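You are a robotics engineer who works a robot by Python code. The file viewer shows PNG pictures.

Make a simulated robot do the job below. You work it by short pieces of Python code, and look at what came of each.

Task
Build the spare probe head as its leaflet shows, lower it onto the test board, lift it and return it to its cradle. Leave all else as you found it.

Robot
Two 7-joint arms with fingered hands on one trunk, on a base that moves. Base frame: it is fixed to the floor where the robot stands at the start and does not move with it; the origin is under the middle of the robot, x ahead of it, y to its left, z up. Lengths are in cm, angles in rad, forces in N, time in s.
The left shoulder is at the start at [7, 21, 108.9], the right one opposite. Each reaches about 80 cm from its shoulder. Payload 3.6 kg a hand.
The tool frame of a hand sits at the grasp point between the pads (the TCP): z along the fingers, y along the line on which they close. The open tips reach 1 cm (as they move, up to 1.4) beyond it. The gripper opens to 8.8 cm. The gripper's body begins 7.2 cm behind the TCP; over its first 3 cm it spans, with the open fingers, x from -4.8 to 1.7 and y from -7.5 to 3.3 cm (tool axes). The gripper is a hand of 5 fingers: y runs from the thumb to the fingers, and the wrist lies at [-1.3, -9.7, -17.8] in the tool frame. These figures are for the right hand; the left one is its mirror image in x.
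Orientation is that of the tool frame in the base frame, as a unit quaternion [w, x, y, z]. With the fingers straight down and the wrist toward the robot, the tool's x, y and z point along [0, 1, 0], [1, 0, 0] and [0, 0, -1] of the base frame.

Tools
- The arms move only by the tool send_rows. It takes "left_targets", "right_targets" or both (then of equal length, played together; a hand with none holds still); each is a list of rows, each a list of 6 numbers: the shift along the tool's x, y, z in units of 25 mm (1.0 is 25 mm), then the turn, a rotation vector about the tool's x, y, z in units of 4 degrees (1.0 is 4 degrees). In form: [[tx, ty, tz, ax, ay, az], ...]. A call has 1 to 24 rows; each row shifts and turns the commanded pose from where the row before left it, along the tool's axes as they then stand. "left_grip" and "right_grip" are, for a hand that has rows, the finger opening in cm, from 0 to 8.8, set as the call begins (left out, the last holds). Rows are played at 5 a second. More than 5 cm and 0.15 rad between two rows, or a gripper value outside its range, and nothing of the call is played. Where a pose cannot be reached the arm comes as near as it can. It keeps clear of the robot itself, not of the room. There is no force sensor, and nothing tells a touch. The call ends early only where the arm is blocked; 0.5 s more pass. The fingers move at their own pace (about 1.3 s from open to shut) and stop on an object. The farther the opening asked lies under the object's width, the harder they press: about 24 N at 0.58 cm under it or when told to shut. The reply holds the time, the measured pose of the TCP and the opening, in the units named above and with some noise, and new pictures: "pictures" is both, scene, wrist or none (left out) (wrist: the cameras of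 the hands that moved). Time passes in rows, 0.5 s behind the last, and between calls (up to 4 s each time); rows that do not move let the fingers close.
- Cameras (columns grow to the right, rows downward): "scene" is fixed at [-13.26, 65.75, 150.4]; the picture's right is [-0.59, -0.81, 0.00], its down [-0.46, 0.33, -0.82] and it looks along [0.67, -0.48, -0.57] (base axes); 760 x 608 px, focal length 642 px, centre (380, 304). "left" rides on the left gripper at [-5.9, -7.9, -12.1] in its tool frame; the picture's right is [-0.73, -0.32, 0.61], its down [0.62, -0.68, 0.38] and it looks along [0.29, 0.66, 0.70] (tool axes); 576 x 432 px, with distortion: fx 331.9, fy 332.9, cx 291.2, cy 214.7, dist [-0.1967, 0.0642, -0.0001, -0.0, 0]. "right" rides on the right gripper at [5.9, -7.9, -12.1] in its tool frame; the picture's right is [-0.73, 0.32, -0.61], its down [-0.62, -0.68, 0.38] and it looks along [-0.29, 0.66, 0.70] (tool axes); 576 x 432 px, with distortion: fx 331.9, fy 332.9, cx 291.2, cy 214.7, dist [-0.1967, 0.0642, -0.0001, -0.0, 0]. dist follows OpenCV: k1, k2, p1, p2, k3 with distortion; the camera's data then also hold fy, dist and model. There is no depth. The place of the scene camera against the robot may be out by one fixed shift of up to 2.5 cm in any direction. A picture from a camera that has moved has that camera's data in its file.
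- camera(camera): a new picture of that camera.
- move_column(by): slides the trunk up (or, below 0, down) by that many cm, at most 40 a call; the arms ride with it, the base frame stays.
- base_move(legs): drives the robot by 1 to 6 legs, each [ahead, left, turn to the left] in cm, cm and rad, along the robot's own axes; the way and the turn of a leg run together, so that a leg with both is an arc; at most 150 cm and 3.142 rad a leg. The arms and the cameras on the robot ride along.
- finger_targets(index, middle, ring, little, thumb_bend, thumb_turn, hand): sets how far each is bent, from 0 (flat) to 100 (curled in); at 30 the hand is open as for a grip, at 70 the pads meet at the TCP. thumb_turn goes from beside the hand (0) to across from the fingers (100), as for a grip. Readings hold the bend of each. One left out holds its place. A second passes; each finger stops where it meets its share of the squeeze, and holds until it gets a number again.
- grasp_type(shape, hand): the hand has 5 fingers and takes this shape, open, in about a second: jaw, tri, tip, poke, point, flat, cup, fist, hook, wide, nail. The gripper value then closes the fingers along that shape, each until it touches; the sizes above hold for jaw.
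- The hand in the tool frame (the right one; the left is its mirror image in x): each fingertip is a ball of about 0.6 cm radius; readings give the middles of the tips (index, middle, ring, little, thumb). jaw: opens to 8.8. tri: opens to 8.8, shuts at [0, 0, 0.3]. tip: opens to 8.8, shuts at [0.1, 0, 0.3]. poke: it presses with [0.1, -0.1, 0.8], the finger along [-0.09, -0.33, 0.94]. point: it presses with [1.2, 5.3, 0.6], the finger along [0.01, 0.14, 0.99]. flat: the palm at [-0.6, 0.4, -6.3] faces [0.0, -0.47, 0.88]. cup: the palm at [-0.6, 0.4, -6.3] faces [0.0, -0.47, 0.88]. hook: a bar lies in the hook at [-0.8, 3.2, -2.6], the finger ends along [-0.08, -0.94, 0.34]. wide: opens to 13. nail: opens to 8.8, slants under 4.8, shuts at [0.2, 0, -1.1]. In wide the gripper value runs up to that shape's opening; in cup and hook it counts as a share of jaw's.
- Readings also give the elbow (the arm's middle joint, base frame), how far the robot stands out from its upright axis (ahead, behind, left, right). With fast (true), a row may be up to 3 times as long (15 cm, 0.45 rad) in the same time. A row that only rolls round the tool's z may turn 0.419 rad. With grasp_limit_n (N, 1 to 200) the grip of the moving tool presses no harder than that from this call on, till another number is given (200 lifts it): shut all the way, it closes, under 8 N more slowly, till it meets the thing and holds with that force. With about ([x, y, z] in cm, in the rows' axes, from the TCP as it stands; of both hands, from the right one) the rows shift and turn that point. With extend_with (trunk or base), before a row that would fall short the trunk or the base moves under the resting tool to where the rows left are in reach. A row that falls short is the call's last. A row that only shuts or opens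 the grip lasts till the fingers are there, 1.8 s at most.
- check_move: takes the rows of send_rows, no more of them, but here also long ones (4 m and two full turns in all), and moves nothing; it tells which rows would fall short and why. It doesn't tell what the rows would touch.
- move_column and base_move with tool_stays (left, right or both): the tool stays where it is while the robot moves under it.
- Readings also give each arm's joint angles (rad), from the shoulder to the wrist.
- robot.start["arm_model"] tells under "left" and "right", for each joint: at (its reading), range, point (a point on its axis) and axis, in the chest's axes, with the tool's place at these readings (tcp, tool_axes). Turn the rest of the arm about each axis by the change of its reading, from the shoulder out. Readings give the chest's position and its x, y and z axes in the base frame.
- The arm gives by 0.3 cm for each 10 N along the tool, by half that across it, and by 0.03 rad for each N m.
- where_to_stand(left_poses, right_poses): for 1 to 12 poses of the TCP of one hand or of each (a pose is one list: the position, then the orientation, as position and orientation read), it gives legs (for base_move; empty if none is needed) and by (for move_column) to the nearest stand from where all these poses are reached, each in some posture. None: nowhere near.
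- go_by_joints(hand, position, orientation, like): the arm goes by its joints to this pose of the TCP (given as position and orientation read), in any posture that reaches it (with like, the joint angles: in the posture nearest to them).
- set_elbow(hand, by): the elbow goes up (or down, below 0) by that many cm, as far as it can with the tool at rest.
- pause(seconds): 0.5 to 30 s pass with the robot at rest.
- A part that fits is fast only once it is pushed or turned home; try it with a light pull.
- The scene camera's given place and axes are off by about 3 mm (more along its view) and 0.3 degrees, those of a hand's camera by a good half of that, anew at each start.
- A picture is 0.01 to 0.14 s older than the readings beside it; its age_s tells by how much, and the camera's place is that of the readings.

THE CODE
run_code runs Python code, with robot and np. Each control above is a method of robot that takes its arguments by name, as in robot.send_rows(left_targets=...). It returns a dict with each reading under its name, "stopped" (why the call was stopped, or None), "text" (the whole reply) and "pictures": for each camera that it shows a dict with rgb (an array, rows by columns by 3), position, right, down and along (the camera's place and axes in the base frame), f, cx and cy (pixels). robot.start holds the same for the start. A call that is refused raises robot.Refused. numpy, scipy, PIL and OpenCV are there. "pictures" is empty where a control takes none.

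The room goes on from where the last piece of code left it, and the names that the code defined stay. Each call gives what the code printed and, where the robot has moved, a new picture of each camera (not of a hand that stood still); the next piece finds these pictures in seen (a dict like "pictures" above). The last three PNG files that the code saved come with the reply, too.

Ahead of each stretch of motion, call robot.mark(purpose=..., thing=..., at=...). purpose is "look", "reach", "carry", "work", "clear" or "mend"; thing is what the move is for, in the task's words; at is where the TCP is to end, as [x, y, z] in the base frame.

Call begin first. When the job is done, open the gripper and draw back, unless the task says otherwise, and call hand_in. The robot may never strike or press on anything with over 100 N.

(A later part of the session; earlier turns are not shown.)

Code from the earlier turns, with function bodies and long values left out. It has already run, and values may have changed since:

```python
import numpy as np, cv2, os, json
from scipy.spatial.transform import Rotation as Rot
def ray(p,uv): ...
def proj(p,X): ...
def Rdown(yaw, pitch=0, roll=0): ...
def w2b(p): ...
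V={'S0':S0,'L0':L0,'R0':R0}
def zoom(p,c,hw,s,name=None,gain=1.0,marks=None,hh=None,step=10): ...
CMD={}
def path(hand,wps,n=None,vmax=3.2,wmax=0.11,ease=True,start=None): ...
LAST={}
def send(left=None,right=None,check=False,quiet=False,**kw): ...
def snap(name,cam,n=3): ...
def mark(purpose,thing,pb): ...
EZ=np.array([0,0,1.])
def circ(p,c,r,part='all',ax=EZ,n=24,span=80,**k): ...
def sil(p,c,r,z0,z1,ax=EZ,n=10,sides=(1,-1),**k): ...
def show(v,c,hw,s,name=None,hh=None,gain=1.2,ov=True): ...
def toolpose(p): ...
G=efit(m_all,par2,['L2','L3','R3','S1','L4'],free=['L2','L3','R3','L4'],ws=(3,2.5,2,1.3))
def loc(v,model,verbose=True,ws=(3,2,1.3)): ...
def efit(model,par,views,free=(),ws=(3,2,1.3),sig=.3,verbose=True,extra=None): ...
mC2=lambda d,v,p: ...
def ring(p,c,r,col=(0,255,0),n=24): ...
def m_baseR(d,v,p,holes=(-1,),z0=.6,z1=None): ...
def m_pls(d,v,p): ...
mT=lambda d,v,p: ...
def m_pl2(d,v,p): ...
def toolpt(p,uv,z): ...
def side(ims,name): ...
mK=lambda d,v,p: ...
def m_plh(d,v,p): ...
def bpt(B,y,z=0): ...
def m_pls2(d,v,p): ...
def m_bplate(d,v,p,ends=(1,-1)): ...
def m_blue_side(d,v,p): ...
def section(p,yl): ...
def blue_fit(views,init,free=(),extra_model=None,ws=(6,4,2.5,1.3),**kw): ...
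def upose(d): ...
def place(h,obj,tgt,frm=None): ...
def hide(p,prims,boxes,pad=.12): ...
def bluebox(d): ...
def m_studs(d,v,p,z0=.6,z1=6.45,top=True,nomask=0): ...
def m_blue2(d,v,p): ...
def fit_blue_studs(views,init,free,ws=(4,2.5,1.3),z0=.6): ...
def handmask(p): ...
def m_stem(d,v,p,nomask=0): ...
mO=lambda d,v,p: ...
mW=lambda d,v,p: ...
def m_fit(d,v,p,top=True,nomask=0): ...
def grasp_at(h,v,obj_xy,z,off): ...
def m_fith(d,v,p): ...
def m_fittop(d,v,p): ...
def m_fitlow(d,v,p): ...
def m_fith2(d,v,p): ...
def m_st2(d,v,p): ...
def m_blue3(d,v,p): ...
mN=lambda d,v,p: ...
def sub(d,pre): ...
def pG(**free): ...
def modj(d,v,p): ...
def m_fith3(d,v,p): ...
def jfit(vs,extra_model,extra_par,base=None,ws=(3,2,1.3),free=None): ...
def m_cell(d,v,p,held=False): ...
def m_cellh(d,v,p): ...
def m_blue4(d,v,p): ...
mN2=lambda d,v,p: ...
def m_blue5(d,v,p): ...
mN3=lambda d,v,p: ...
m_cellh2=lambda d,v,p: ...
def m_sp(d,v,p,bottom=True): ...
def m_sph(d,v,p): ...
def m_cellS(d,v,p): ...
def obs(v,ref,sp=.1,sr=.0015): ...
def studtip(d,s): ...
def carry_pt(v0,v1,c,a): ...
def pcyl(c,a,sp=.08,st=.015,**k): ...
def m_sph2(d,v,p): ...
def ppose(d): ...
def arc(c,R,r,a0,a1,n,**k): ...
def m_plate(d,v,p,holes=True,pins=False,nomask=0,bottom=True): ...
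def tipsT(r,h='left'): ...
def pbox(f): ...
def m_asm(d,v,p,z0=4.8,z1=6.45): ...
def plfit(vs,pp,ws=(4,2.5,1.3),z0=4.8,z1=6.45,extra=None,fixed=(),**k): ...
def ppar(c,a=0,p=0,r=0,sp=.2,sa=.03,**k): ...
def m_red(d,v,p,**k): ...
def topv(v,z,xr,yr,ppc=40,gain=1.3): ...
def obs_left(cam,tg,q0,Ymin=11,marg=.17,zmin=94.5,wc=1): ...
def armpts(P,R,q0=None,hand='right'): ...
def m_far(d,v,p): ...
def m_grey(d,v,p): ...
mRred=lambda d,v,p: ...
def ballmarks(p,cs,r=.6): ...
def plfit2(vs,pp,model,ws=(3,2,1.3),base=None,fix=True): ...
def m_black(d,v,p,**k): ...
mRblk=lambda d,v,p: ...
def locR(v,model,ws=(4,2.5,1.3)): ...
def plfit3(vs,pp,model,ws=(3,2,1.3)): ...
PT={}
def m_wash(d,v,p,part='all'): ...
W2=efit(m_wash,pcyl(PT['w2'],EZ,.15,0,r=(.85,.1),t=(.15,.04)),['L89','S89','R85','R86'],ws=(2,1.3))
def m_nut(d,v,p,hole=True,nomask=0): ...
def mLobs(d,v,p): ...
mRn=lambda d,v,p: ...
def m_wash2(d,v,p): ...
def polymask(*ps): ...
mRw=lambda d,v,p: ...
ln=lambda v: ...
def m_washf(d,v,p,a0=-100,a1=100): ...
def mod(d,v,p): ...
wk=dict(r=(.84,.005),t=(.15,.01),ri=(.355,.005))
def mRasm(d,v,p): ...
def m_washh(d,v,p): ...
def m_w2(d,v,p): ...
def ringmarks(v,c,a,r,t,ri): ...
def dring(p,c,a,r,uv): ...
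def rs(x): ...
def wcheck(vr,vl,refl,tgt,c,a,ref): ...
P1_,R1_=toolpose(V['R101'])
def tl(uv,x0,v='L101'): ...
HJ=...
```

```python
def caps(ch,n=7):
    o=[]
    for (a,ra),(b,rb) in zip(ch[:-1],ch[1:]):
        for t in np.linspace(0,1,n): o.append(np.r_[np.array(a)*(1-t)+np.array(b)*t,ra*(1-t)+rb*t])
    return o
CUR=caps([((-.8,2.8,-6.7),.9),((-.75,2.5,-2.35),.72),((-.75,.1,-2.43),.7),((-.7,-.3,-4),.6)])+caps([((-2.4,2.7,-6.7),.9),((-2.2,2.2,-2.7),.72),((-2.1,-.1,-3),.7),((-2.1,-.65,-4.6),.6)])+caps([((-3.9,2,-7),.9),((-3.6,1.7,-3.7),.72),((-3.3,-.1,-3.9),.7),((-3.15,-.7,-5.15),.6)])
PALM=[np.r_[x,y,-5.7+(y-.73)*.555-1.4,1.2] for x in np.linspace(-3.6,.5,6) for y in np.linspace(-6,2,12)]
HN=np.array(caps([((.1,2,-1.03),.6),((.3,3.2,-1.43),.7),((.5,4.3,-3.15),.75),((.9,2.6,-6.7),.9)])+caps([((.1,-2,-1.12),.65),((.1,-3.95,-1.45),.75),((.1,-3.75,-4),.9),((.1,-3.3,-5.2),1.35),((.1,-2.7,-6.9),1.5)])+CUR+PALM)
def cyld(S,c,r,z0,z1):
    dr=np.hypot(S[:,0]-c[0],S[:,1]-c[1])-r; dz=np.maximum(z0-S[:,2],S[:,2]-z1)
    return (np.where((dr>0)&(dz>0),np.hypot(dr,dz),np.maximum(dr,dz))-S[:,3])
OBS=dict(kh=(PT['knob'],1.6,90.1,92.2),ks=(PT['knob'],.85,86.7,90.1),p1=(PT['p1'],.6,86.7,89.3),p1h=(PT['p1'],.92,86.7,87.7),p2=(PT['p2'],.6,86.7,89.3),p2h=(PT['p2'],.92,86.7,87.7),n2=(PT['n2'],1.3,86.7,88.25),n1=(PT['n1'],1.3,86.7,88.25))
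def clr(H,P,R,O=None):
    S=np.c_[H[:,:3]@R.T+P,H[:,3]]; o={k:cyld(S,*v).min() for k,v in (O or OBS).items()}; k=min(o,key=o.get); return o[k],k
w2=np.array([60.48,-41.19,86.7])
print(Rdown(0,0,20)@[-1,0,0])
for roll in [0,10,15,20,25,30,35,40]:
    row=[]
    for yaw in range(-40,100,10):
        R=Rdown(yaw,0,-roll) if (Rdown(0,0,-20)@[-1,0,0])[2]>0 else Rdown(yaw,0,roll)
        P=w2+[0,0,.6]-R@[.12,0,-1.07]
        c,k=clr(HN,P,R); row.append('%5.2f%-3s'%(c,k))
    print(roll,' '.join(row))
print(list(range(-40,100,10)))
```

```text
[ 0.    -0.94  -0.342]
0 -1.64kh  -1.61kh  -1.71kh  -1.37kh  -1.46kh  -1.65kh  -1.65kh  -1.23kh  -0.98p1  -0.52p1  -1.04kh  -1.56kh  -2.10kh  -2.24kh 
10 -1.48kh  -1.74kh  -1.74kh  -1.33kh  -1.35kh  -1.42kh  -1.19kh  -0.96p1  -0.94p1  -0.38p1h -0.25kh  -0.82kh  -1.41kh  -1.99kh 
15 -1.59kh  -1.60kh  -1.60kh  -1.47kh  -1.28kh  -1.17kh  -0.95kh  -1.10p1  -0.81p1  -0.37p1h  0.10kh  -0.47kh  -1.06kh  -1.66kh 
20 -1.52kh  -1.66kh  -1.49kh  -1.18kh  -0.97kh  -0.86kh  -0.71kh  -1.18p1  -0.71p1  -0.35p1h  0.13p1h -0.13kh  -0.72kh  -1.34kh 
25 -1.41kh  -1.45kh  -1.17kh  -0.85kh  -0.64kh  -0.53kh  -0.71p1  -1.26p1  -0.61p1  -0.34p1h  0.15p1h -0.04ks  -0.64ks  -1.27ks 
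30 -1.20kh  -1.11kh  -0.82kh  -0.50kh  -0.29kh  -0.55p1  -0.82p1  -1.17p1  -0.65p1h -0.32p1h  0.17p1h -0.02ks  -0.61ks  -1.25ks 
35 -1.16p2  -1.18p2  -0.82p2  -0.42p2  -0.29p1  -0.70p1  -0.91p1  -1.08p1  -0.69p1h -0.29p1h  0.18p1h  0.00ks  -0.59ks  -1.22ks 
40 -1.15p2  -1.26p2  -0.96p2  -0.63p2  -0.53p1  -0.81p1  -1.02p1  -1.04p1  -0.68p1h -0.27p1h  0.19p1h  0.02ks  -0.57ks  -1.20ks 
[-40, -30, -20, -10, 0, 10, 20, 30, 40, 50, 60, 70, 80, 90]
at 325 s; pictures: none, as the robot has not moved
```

```python
def clrv(H,P,R,dz=(0,.7,1.4,2.1,2.8,3.5,4.2),d=EZ):
    return min((clr(H,P+d*z,R) for z in dz),key=lambda t:t[0])
for y in np.arange(-42,-33,1.):
    row=[]
    for x_ in np.arange(56.5,65,1.):
        best=(-9,)
        for yaw in range(-40,75,7):
            R=Rdown(yaw); P=np.array([x_,y,86.7+.6])-R@[.12,0,-1.07]
            c,k=clrv(HN,P,R,dz=(0,1.5,3))
            if c>best[0]: best=(c,yaw)
        row.append('%5.2f/%-3d'%best)
    print(y,' '.join(row))
print(np.arange(56.5,65,1.))
```

```text
-42.0 -0.34/-12 -0.99/72  -0.82/72  -0.76/65  -0.92/51  -0.81/30  -0.56/9   -0.29/2    0.27/-12
-41.0  0.12/-19 -0.41/-33  0.09/72  -0.24/58  -0.48/51  -0.42/30  -0.08/16   0.34/9    0.80/2  
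-40.0  0.79/-26  0.22/-33  0.34/58   0.24/51  -0.37/58  -0.51/16   0.04/9    0.85/9    0.99/16 
-39.0  0.61/-40  0.32/-26  0.68/44   0.16/37  -0.62/-40 -0.63/65  -0.13/-26  0.37/-12  0.74/51 
-38.0 -0.35/-40 -0.53/-40  0.15/72  -0.04/-40  0.14/-40 -0.30/-40 -0.34/-40 -0.53/72   0.16/72 
-37.0 -0.30/72  -0.34/58  -0.21/9   -0.24/-5  -0.22/72  -0.77/72  -0.31/72  -0.35/58  -0.20/9  
-36.0  0.14/72  -0.34/30   0.12/23   0.40/2   -0.03/65   0.09/72   0.14/65   0.13/44   0.11/23 
-35.0 -0.05/72  -0.16/16   0.36/16   0.63/2    0.39/-19  0.62/65   0.73/58   0.71/44   0.71/30 
-34.0 -0.02/-40  0.02/-5   0.20/-5   0.69/-5   0.55/30   0.61/65   1.29/58   1.44/44   1.55/30 
[56.5 57.5 58.5 59.5 60.5 61.5 62.5 63.5 64.5]
at 325 s; pictures: none, as the robot has not moved
```

```python
snap('S108','scene')
print([ (k,proj(V[k],PT['knob'])[0].round(),np.linalg.norm(V[k]['position']-PT['knob']).round(1)) for k in V if k.startswith('R') and 0<proj(V[k],PT['knob'])[0][0]<576 and 0<proj(V[k],PT['knob'])[0][1]<432 and (PT['knob']-V[k]['position'])@V[k]['along']>0.5*np.linalg.norm(PT['knob']-V[k]['position'])])
def knobmarks(p,c,rh=1.6,rs=.85,zb=90.1):
    c=np.array(c); return [(proj(p,circ(p,c,rh)['P']),(0,255,0)),(proj(p,circ(p,[c[0],c[1],zb],rh,'front')['P']),(0,255,0)),(proj(p,sil(p,np.array([c[0],c[1],0]),rs,86.7,90.1)['P']),(255,0,255))]
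def pinmarks(p,c):
    c=np.array([c[0],c[1],0]); return [(proj(p,sil(p,c,.6,87.7,89)['P']),(0,255,0)),(proj(p,sil(p,c,.9,86.7,87.7)['P']),(255,0,255)),(proj(p,circ(p,c+[0,0,87.7],.9,'front',n=9)['P']),(255,0,255))]
ims=[]
for v in ['L108','S100']:
    p=V[v]; ims.append(zoom(p,proj(p,[60.5,-41,89])[0],28,16,gain=1.3,marks=knobmarks(p,PT['knob'])+pinmarks(p,PT['p1'])+pinmarks(p,PT['p2'])))
side(ims,'a.png')
ims=[]
for v in ['R93','R101']:
    p=V[v]; ims.append(zoom(p,proj(p,PT['p2']-[0,0,1.4])[0],32,14,gain=1.3,marks=pinmarks(p,PT['p2'])))
side(ims,'b.png')
```

```text
[('R1', array([162.,  54.]), np.float64(55.9)), ('R2', array([267., 187.]), np.float64(49.7)), ('R81', array([490., 349.]), np.float64(57.9)), ('R82', array([504., 340.]), np.float64(57.5)), ('R85', array([539., 430.]), np.float64(37.3)), ('R86', array([545., 432.]), np.float64(37.4)), ('R87', array([486., 350.]), np.float64(58.2)), ('R88', array([495., 351.]), np.float64(57.6)), ('R89', array([506., 349.]), np.float64(57.1))]
at 325 s; pictures: a.png, b.png
```

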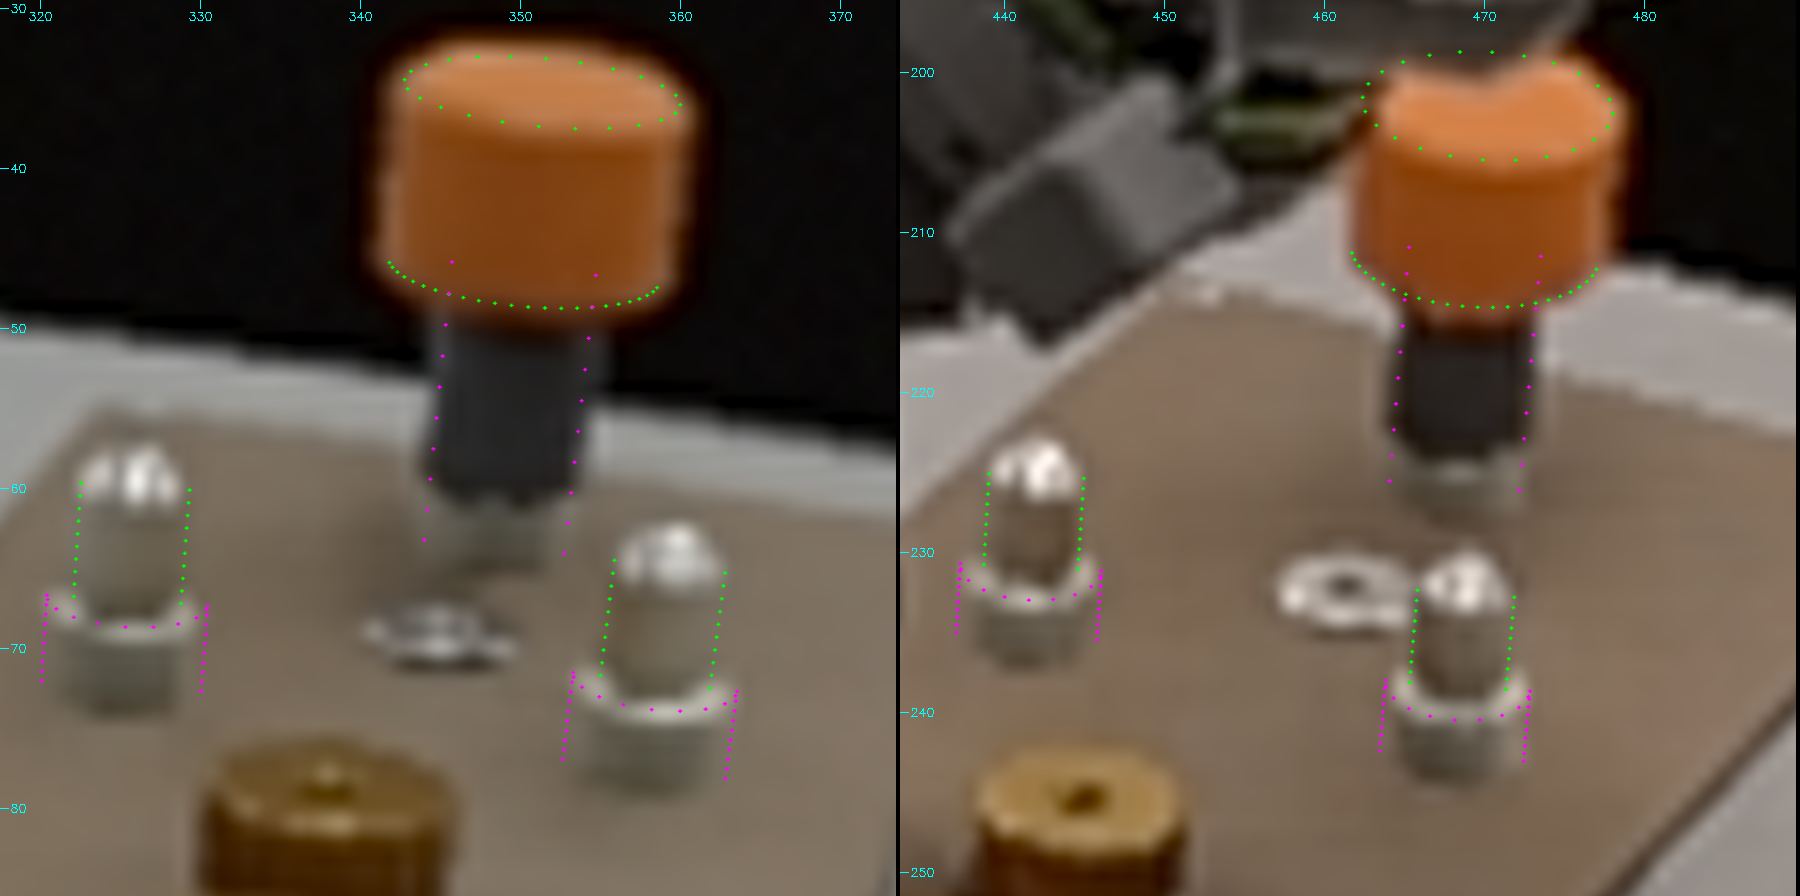

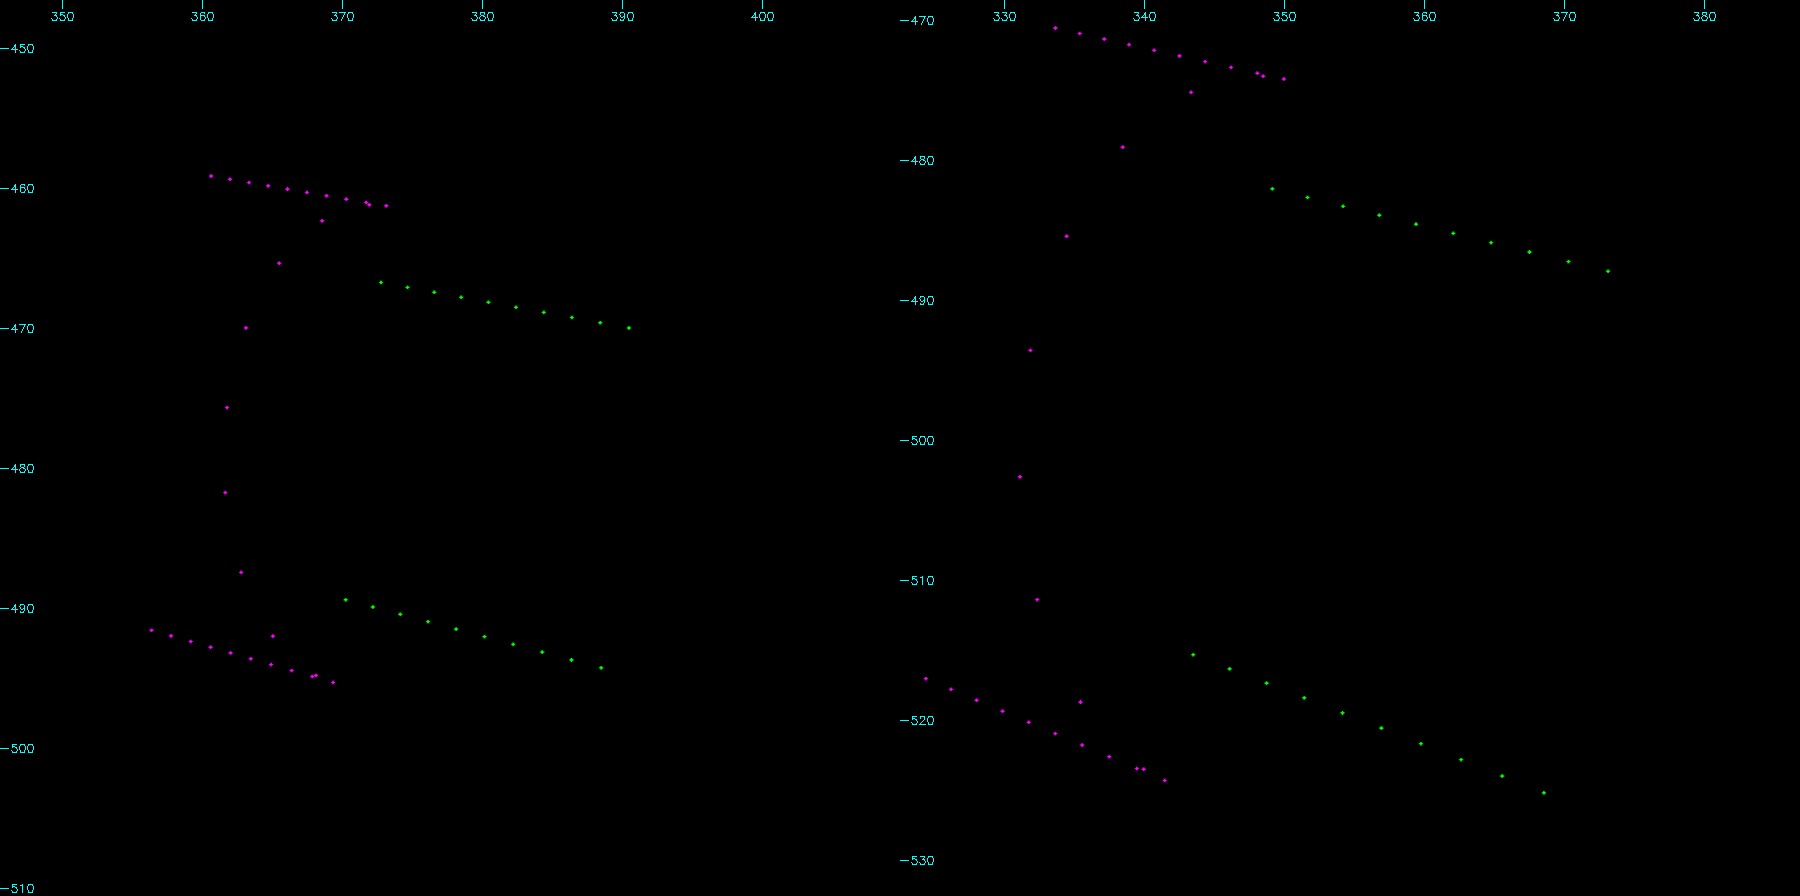

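```python
OBS=dict(kh=(PT['knob']+[-.02,0,0],1.73,90.0,92.25),ks=(PT['knob'],.93,86.7,90.1),p1=(PT['p1'],.57,86.7,89.3),p1h=(PT['p1'],.78,86.7,87.7),p2=(PT['p2'],.57,86.7,89.3),p2h=(PT['p2'],.78,86.7,87.7),n2=(PT['n2'],1.3,86.7,88.25),n1=(PT['n1'],1.3,86.7,88.25))
for pos in [(63.5,-40.5),(64,-40.6),(64.5,-40.8),(64.5,-41.2),(56.5,-40.3),(56,-40.5)]:
    b=max((clrv(HN,np.array([*pos,87.3])-Rdown(y)@[.12,0,-1.07],Rdown(y),dz=(0,1,2,3))+(y,) for y in range(-40,70,3)),key=lambda t:t[0]); print(pos,b)
print(Rdown(0,15,0)@[0,-1,0])
for goal in [(64.3,-40.8),(56.3,-40.4)]:
  for tipi,nm in [(0,'index'),(21,'thumb')]:
    res=[]
    for yaw in range(-45,75,8):
        for pitch in range(-30,35,10):
            for roll in range(-40,1,10):
                R=Rdown(yaw,pitch,roll); c=9
                S=HN[:,:3]@R.T; h=S[:,2]-HN[:,3]; h-=h[tipi]
                far=np.linalg.norm(HN[:,:3]-HN[tipi,:3],axis=1)>1.2
                if h.min()<-.03 or h[far].min()<.15: continue
                for t in (0,.33,.66,1):
                    P=np.r_[w2[:2]*(1-t)+np.array(goal)*t,87.4]-R@HN[tipi,:3]
                    c=min(c,clr(HN,P,R)[0])
                res.append((round(c,2),yaw,pitch,roll))
    print(goal,nm,sorted(res)[::-1][:8])
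```

```text
(63.5, -40.5) (np.float64(0.6073108743664795), 'kh', 11)
(64, -40.6) (np.float64(0.7539624907612797), 'kh', 5)
(64.5, -40.8) (np.float64(0.8653060709260092), 'kh', 2)
(64.5, -41.2) (np.float64(0.6277939487213754), 'kh', -4)
(56.5, -40.3) (np.float64(0.4697102066209292), 'kh', -25)
(56, -40.5) (np.float64(0.6578944903583874), 'kh', -22)
[-0.966  0.     0.259]
(64.3, -40.8) index []
(64.3, -40.8) thumb []
(56.3, -40.4) index []
(56.3, -40.4) thumb []
at 325 s; pictures: none, as the robot has not moved
```

```python
HW=np.array(caps([((.45,4.05,.25),.6),((.55,4.8,-.95),.7),((.7,4.9,-3.1),.75),((.9,2.6,-6.7),.9)])+caps([((0,-4.1,.1),.65),((0,-4.9,-1.7),.75),((.1,-4.2,-4.2),.9),((.1,-3.5,-5.3),1.35),((.1,-2.7,-6.9),1.5)])+CUR+PALM)
for goal in [(64.0,-40.6)]:
    res=[]
    for yaw in range(-20,40,5):
        for pitch in (-5,-10):
            for roll in (0,-8,-15):
                R=Rdown(yaw,pitch,roll); c=(9,)
                for t in (0,.33,.66,1):
                    P=np.r_[w2[:2]*(1-t)+np.array(goal)*t,87.4]-R@HW[21,:3]
                    c=min(c,clrv(HW,P,R,dz=(0,1.5,3)))
                res.append((round(c[0],2),c[1],yaw,pitch,roll))
    print(sorted(res)[::-1][:14])
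# far edge of the bench
side([zoom(V['S108'],(420,230),70,6,gain=1.2,marks=[(proj(V['S108'],[[x_,y_,86.35] for x_ in (70,72,74,76,78,80) for y_ in (-35,-40,-45)]),(0,255,0))])],'a.png')
```

```text
[(np.float64(0.99), 'p1h', 25, -10, -8), (np.float64(0.98), 'p1h', 20, -10, -8), (np.float64(0.98), 'p1', 30, -10, -8), (np.float64(0.97), 'p1h', 20, -5, -8), (np.float64(0.96), 'p1h', 15, -10, -8), (np.float64(0.95), 'p1h', 25, -10, -15), (np.float64(0.95), 'p1h', 15, -5, -8), (np.float64(0.92), 'p1h', 10, -5, -8), (np.float64(0.92), 'p1h', 10, -10, -8), (np.float64(0.92), 'p1', 25, -5, -8), (np.float64(0.9), 'p1', 20, -10, -15), (np.float64(0.89), 'p1h', 5, -10, -8), (np.float64(0.86), 'p1', 30, -10, -15), (np.float64(0.86), 'p1', 5, -5, -8)]
at 325 s; pictures: a.png
```

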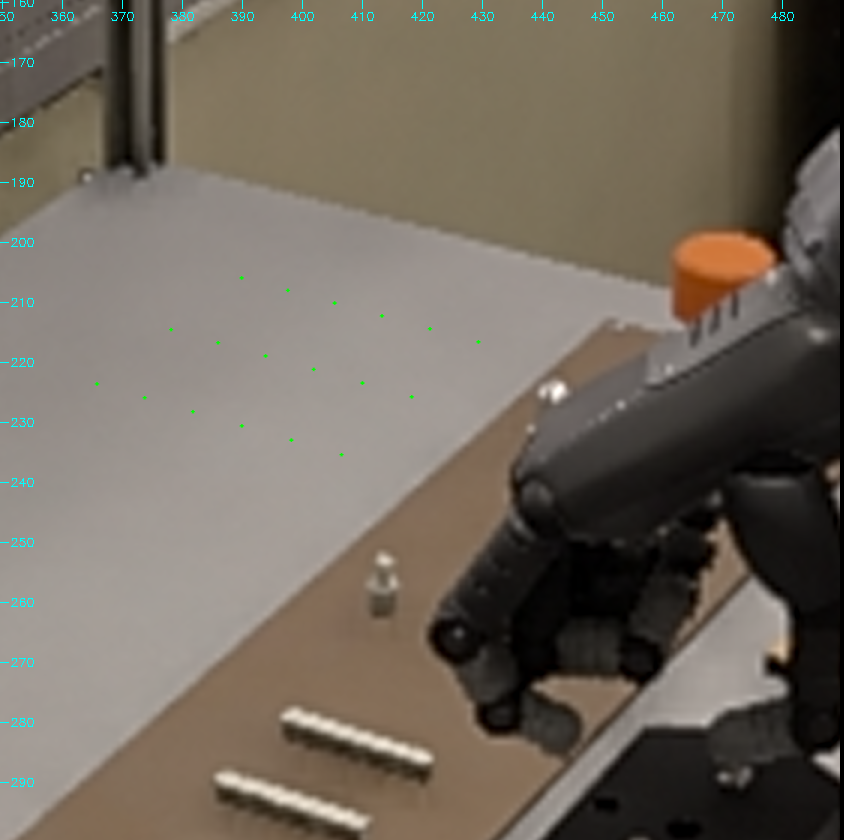

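```python
Rd=Rdown(12,-7,-8); goal=np.array([64.0,-40.6])
Ds=np.r_[w2[:2],87.4]-Rd@HW[21,:3]; De=np.r_[goal,87.4]-Rd@HW[21,:3]; print(Ds,De)
q=np.array(LAST['right_joint angles'])
for P,R in [(Ds+[0,0,7],Rd),(Ds,Rd),(De,Rd),(np.array([64,-40.7,86]),Rdown(6))]: q=armpts(P,R,q)
for t in (0,.5,1): print(clrv(HW,Ds*(1-t)+De*t,Rd,dz=np.arange(0,7,.7)))
hov=(Ds+[0,0,2.0],Rd)
pp=path('right',[(np.array([50,-16,103.]),Rdown(20,-2,-7)),(np.array([63,-37.5,96.5]),Rd),(Ds+[0,0,5.5],Rd),hov],n=22)
for P,R in pp: print(P.round(1),clr(HW,P,R))
send(right=pp+path('right',[(De,Rd)],n=2,start=hov),check=True)
```

```text
[ 64.446 -40.333  87.998] [ 67.966 -39.743  87.998]
q [ 1.11   0.755 -1.096  0.925  1.163 -0.711 -0.114] mg 0.70 err 0.00 elbow [ 23.294 -42.161 115.461] wrist [ 52.361 -41.833 112.073] cam [ 53.917 -34.908 105.111]
q [ 0.969  0.606 -0.877  0.707  1.112 -0.624 -0.324] mg 0.67 err 0.00 elbow [ 23.992 -38.677 111.533] wrist [ 52.361 -41.832 105.074] cam [ 53.917 -34.908  98.111]
q [ 1.14   0.37  -0.763  0.205  1.239 -0.552 -0.717] mg 0.17 err 0.71 elbow [ 28.628 -32.245 114.661] wrist [ 54.933 -40.79  105.095] cam [ 57.437 -34.318  98.111]
q [ 1.114  0.416 -0.76   0.224  1.232 -0.702 -0.566] mg 0.19 err 0.23 elbow [ 27.942 -33.59  114.151] wrist [ 53.866 -43.047 104.407] cam [ 55.56  -35.685  98.09 ]
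(np.float64(1.286960474023744), 'kh')
(np.float64(1.550569784539746), 'kh')
(np.float64(0.9348512820920123), 'p1h')
[ 43.5  -1.8 102. ] (np.float64(29.44951385152619), 'n1')
[ 44.   -3.2 102.2] (np.float64(28.510265773069094), 'n1')
[ 44.8  -4.8 102.5] (np.float64(27.42186566606427), 'n1')
[ 45.6  -6.7 102.7] (np.float64(26.214357566262734), 'n1')
[ 46.5  -8.8 102.8] (np.float64(24.918743284181474), 'n1')
[ 47.5 -11.  102.9] (np.float64(23.208133237788655), 'n1')
[ 48.7 -13.4 103. ] (np.float64(21.228676405890436), 'n1')
[ 49.9 -15.8 103. ] (np.float64(19.311844289991722), 'n1')
[ 51.2 -18.3 102.9] (np.float64(17.46533124240076), 'n1')
[ 52.7 -20.8 102.6] (np.float64(15.672945933998468), 'n1')
[ 54.3 -23.4 102.1] (np.float64(14.080119247651346), 'n1')
[ 55.9 -25.9 101.5] (np.float64(12.839976923080986), 'n1')
[ 57.4 -28.4 100.7] (np.float64(11.973882928334346), 'n1')
[ 58.9 -30.7  99.8] (np.float64(10.956213594762948), 'n2')
[ 60.3 -32.9  98.9] (np.float64(9.180756774686506), 'p2')
[ 61.6 -35.   97.9] (np.float64(7.547355891737851), 'p2')
[ 62.6 -36.8  96.9] (np.float64(6.383581719570679), 'kh')
[ 63.5 -38.5  95.8] (np.float64(4.200456018196728), 'kh')
[ 64.3 -40.1  94.3] (np.float64(2.0165694109846815), 'kh')
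[ 64.4 -40.3  92.8] (np.float64(1.286960474023744), 'kh')
[ 64.4 -40.3  91.3] (np.float64(1.286960474023744), 'kh')
[ 64.4 -40.3  90. ] (np.float64(1.2978220954677844), 'kh')
right hand would fall short: row 24 (row 24: the arm is stretched; short by 1.1 cm and 0.0 rad; the last pose is in reach with the trunk moved by -5.0 cm; with extend_with the robot looks for a place from which the rows are in reach)
right fingertips at the last pose, as now bent (base frame): [[79.4, -9.2, 89.3], [77.4, -11.0, 92.1], [77.8, -12.3, 92.9], [78.2, -13.2, 93.6], [76.1, -11.5, 88.9]]
at 325 s; pictures: scene
```

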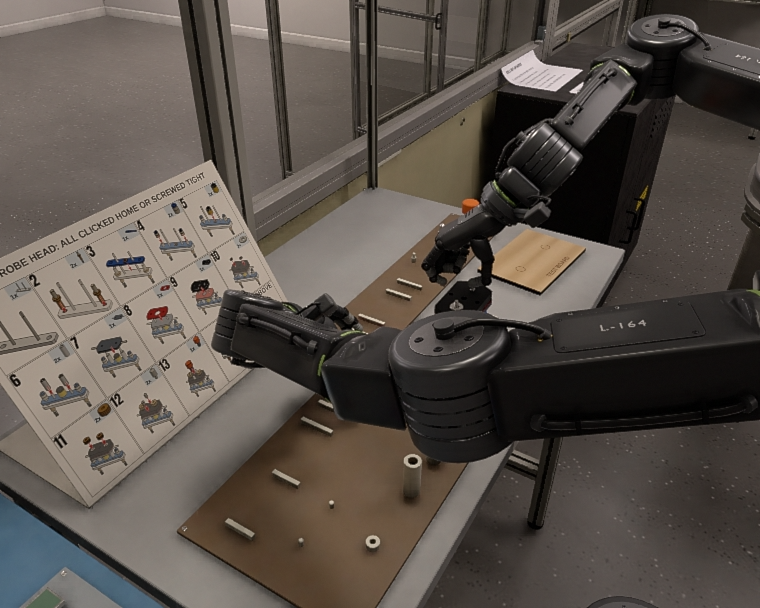

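```python
for pos in [(56,-40.5),(55.8,-40.6),(56,-40.3),(55.6,-40.4),(55.6,-40.8)]:
    b=max((clrv(HN,np.array([*pos,87.3])-Rdown(y)@[.12,0,-1.07],Rdown(y),dz=(0,1,2,3))+(y,) for y in range(-40,70,3)),key=lambda t:t[0]); print(pos,b)
goal=np.array([55.9,-40.5]); res=[]
for yaw in range(-40,30,5):
    for pitch in (6,12):
        for roll in (0,-8,-15,-22):
            R=Rdown(yaw,pitch,roll); c=(9,)
            for t in (0,.25,.5,.75,1):
                P=np.r_[w2[:2]*(1-t)+goal*t,87.35]-R@HW[0,:3]
                c=min(c,clrv(HW,P,R,dz=(0,1.5,3) if t==0 else (0,)))
            res.append((round(c[0],2),c[1],yaw,pitch,roll))
for r_ in sorted(res)[::-1][:14]: print(r_)
print(G['rx'],G['ry'],G['rw'],G['rl'])
```

```text
(56, -40.5) (np.float64(0.6578944903583874), 'kh', -22)
(55.8, -40.6) (np.float64(0.7528766681914109), 'kh', -19)
(56, -40.3) (np.float64(0.7992042410235828), 'kh', -22)
(55.6, -40.4) (np.float64(1.0076888343679822), 'kh', -19)
(55.6, -40.8) (np.float64(0.7537355624282226), 'kh', -16)
(np.float64(0.93), 'p2', -40, 12, -22)
(np.float64(0.93), 'kh', -35, 6, -8)
(np.float64(0.85), 'p2', -30, 6, -15)
(np.float64(0.84), 'p2', -35, 6, -15)
(np.float64(0.84), 'kh', -40, 12, -15)
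(np.float64(0.79), 'kh', -35, 6, 0)
(np.float64(0.78), 'p2', -40, 6, -8)
(np.float64(0.77), 'p2', -35, 12, -22)
(np.float64(0.75), 'kh', -30, 6, -8)
(np.float64(0.74), 'p2', -25, 6, -15)
(np.float64(0.74), 'kh', -40, 6, 0)
(np.float64(0.72), 'p2', -40, 6, -15)
(np.float64(0.7), 'kh', -35, 12, -15)
(np.float64(0.69), 'p2', -40, 6, -22)
60.40749328544385 -22.882399506657087 6.025632182585975 25.784349835124633
at 325 s; pictures: none, as the robot has not moved
```

```python
Rd=Rdown(-29,7,-13); goal=np.array([56.5,-40.15])
Ds=np.r_[w2[:2],87.35]-Rd@HW[0,:3]; De=np.r_[goal,87.35]-Rd@HW[0,:3]; print(Ds,De)
q=np.array(LAST['right_joint angles'])
Rpk=Rdown(-25); Ppk=np.r_[goal,87.3]-Rpk@[.12,0,-1.07]
for P,R in [(Ds+[0,0,7],Rd),(Ds,Rd),(De,Rd),(Ppk,Rpk)]: q=armpts(P,R,q)
for t in (0,.5,1): print(clrv(HW,Ds*(1-t)+De*t,Rd,dz=np.arange(0,7,.7)))
print(clrv(HN,Ppk,Rpk))
hov=(Ds+[0,0,1.8],Rd)
pp=path('right',[(np.array([48,-15,103.]),Rdown(5,2,-8)),(np.array([55.8,-36.5,95.5]),Rd),(Ds+[0,0,5],Rd),hov],n=21)
print([round(clr(HW,P,R)[0],1) for P,R in pp])
send(right=pp+path('right',[(De,Rd),(Ppk,Rpk)],n=3,start=hov),check=True)
```

```text
[ 56.816 -39.596  88.186] [ 52.836 -38.556  88.186]
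q [ 1.55   0.774 -1.905  1.214  1.087 -1.135  1.069] mg 0.28 err 0.00 elbow [ 24.904 -42.509 123.557] wrist [ 51.317 -33.803 114.447] cam [ 55.19  -29.046 106.527]
q [ 1.321  0.72  -1.741  1.081  0.95  -1.068  1.065] mg 0.35 err 0.00 elbow [ 25.151 -41.09  118.341] wrist [ 51.318 -33.802 107.447] cam [ 55.19  -29.046  99.527]
q [ 1.37   0.833 -1.836  1.346  0.903 -1.114  1.233] mg 0.30 err 0.00 elbow [ 23.19  -43.839 119.724] wrist [ 47.337 -32.764 107.448] cam [ 51.21  -28.006  99.527]
q [ 1.022  0.874 -1.352  1.236  0.712 -0.875  1.099] mg 0.54 err 0.00 elbow [ 20.097 -44.728 114.129] wrist [ 46.827 -37.558 104.613] cam [ 51.797 -31.613  98.32 ]
(np.float64(0.8280057478046547), 'kh')
(np.float64(1.2370391434620722), 'p2h')
(np.float64(0.5703567005660296), 'p2')
(np.float64(0.5310817825891107), 'kh')
[np.float64(29.5), np.float64(28.6), np.float64(27.5), np.float64(26.4), np.float64(24.8), np.float64(22.8), np.float64(20.7), np.float64(18.7), np.float64(16.6), np.float64(14.6), np.float64(12.7), np.float64(11.2), np.float64(10.1), np.float64(8.7), np.float64(7.1), np.float64(5.6), np.float64(4.2), np.float64(2.0), np.float64(1.3), np.float64(1.2), np.float64(1.2)]
every row is in reach
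right fingertips at the last pose, as now bent (base frame): [[69.6, -15.4, 87.3], [67.2, -16.1, 90.3], [66.9, -17.4, 90.9], [66.7, -18.4, 91.5], [65.6, -15.2, 87.4]]
at 325 s; pictures: scene
```

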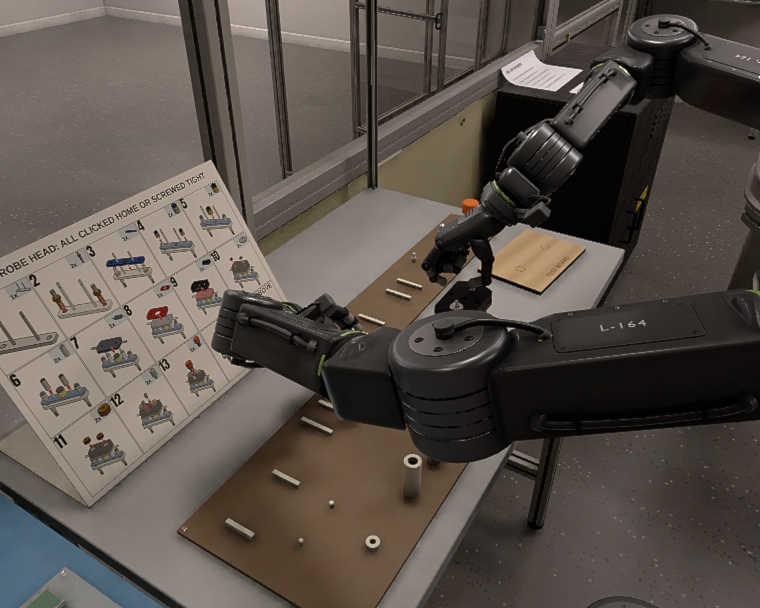

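```python
hov=(Ds+[0,0,2.2],Rd)
pp=path('right',[(np.array([48,-15,103.3]),Rdown(5,2,-8)),(np.array([55.8,-36.5,96]),Rd),(Ds+[0,0,5.5],Rd),hov],n=22)
mark('reach','washer',Ds)
send(right=pp,right_grip=7.0)
snap('R109','right'); snap('L109','left'); obs('L109','L108'); loc('L109',mLobs,verbose=False); snap('S109','scene')
print(LAST['right_fingertips'])
Pm=w2b(np.array(LAST['right_position'])); print(Pm)
def handmarks(v,H,P,R):
    p=V[v]; S=H[:,:3]@R.T+P; return [(proj(p,S[:42]),(0,255,0)),(proj(p,S[42:-72]),(255,0,255))]
side([zoom(V[v],proj(V[v],[57,-40,91])[0],55,8,gain=1.6,marks=handmarks(v,HW,*CMD['right'])) for v in ['L109','S109']],'a.png')
```

```text
right cmd [ 56.816 -39.596  90.386] err [-0.227  0.129  0.194] rot mrad [0. 1. 3.] w 7.05 mg 0.41 j6 chest z 124.63
[[0.0, 4.16, 0.34], [-0.7, -0.25, -4.01], [-2.08, -0.59, -4.63], [-3.16, -0.69, -5.13], [0.04, -4.2, 0.22]]
[ 56.588 -39.467  90.58 ]
at 331 s; pictures: scene, right, a.png
```

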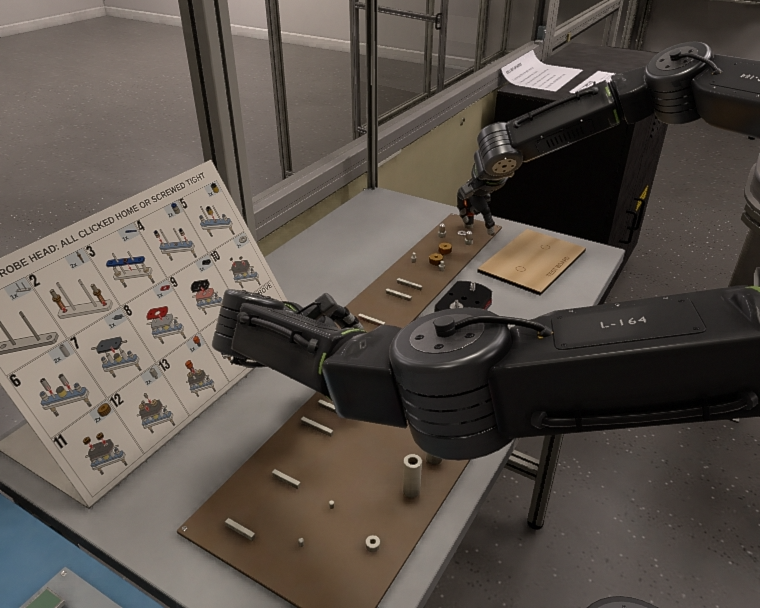

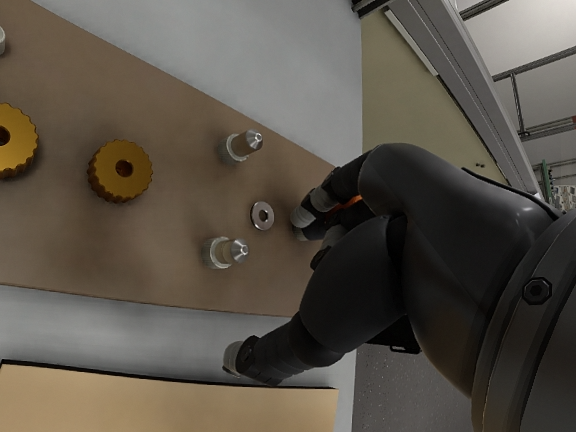

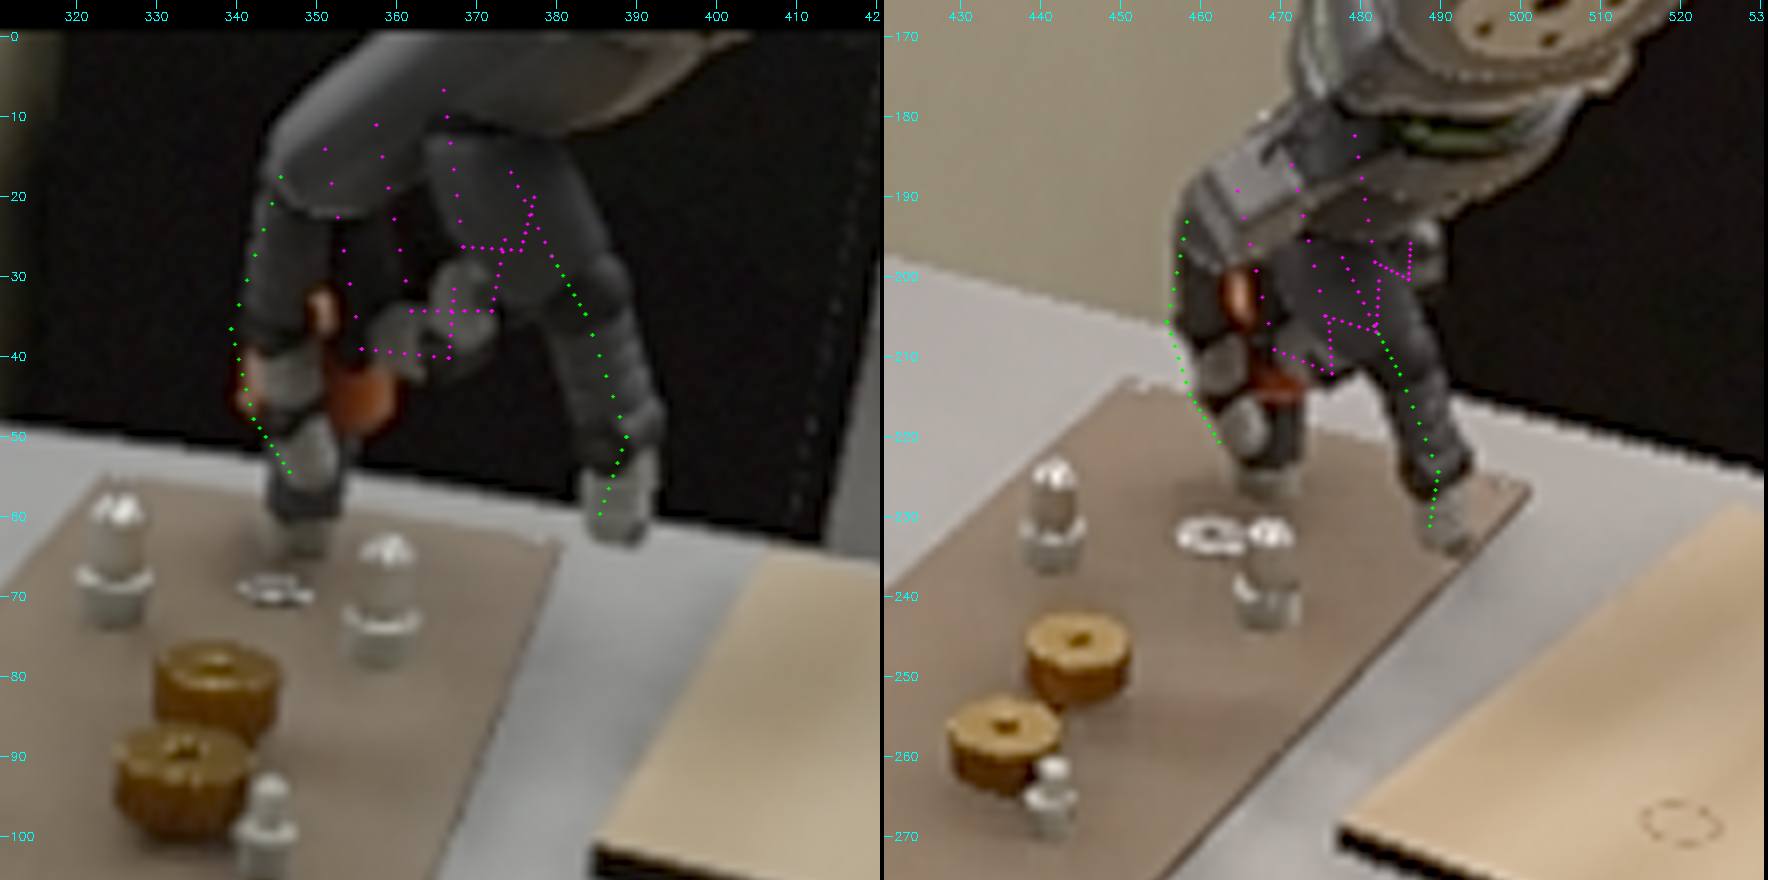

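```python
M109=polymask([(285,200),(345,160),(380,138),(470,160),(576,215),(576,432),(450,432),(410,360),(340,375),(270,395),(215,380),(218,335),(295,305),(305,250)])
V['R109']['mask']=M109
efit(mRn,{k:(x,0) for k,x in G.items()},['R109'],free=['R109'],ws=(5,3,1.3)); P,R=toolpose(V['R109']); print(P-CMD['right'][0])
Wf=efit(m_washf,dict(x=(60.48,.2),y=(-41.19,.2),z=(86.86,.02),tx=(0,0),ty=(0,0),**wk),['R109'],ws=(4,2,1.3))
tipI=P+R@np.array([0.0,4.16,.34]); print('tip',tipI)
p=V['R109']
side([show('R109',w2,90,5),zoom(p,proj(p,w2)[0],60,7,gain=1.5,marks=[(proj(p,circ(p,tipI,.6,ax=(p['position']-tipI)/np.linalg.norm(p['position']-tipI))['P']),(0,255,0))]+pinmarks(p,PT['p2']))],'a.png')
```

```text
R109 n80 med0.38
   R109 dpose [-0.086 -0.011  0.037] [ 0.4  0.7 -1.6]
[-0.298  0.141  0.138]
R109 n36 med0.30
  x=60.469(10) y=-41.098(18) z=86.865(20) r=0.847(4) t=0.143(9) ri=0.356(4)
tip [ 60.057 -41.497  89.675]
at 331 s; pictures: a.png
```

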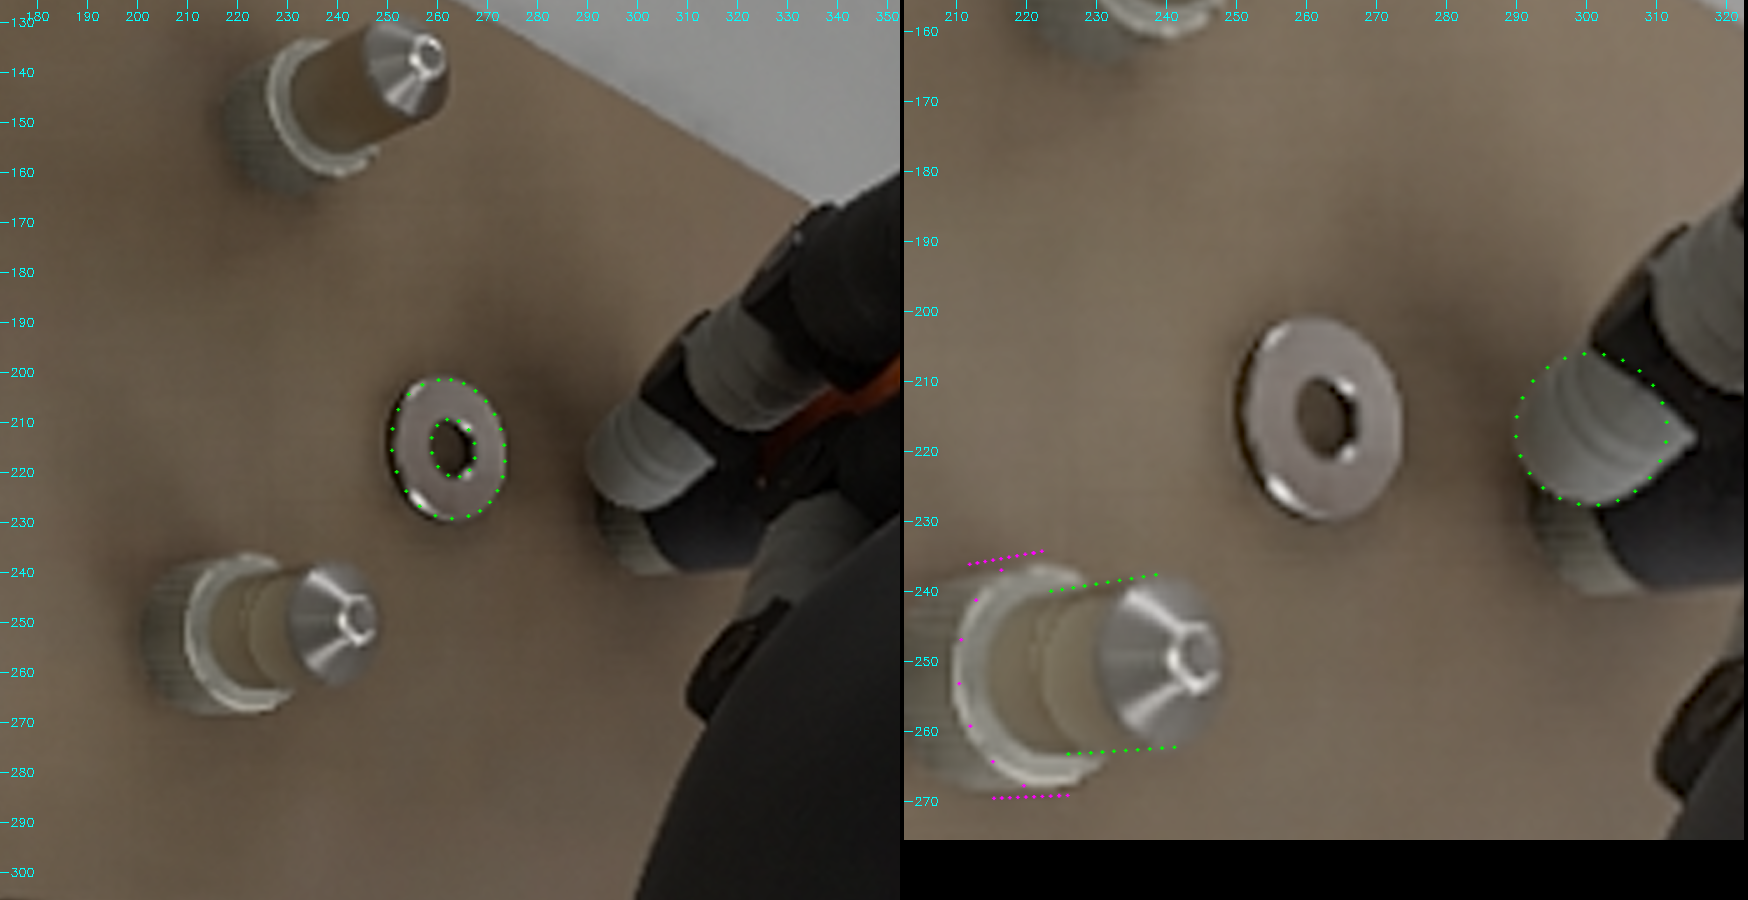

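```python
P0=CMD['right'][0]; d=np.array([Wf['x'],Wf['y'],87.2])-tipI
A=P0+d; B=A+np.r_[goal-[Wf['x'],Wf['y']],0]
print(A,B)
send(right=path('right',[(P0+[d[0],d[1],-1.2],Rd),(A,Rd)],n=5),quiet=True)
mark('work','washer',B)
send(right=path('right',[(B,Rd)],n=7))
snap('R110','right'); snap('L110','left'); obs('L110','L109'); loc('L110',mLobs,verbose=False)
V['R110']['mask']=M109; efit(mRn,{k:(x,0) for k,x in G.items()},['R110'],free=['R110'],ws=(5,3,1.3)); P,R=toolpose(V['R110']); print(P-CMD['right'][0],LAST['right_fingertips'])
side([show('R110',np.r_[goal,87],70,6,gain=1.5),show('L110',np.r_[goal,89],45,10,gain=1.5,ov=False)],'a.png')
```

```text
[ 57.227 -39.198  87.911] [ 53.259 -38.249  87.911]
right cmd [ 53.259 -38.249  87.911] err [-0.07   0.164  0.189] rot mrad [0. 1. 3.] w 7.03 mg 0.38 j6 chest z 124.64
R110 n106 med0.34
   R110 dpose [0.055 0.007 0.071] [ 1.6  0.3 -2.8]
[-0.185  0.093  0.268] [[0.02, 4.08, 0.17], [-0.7, -0.25, -4.01], [-2.08, -0.59, -4.63], [-3.16, -0.69, -5.13], [0.04, -4.2, 0.22]]
at 334 s; pictures: scene, right, a.png
```

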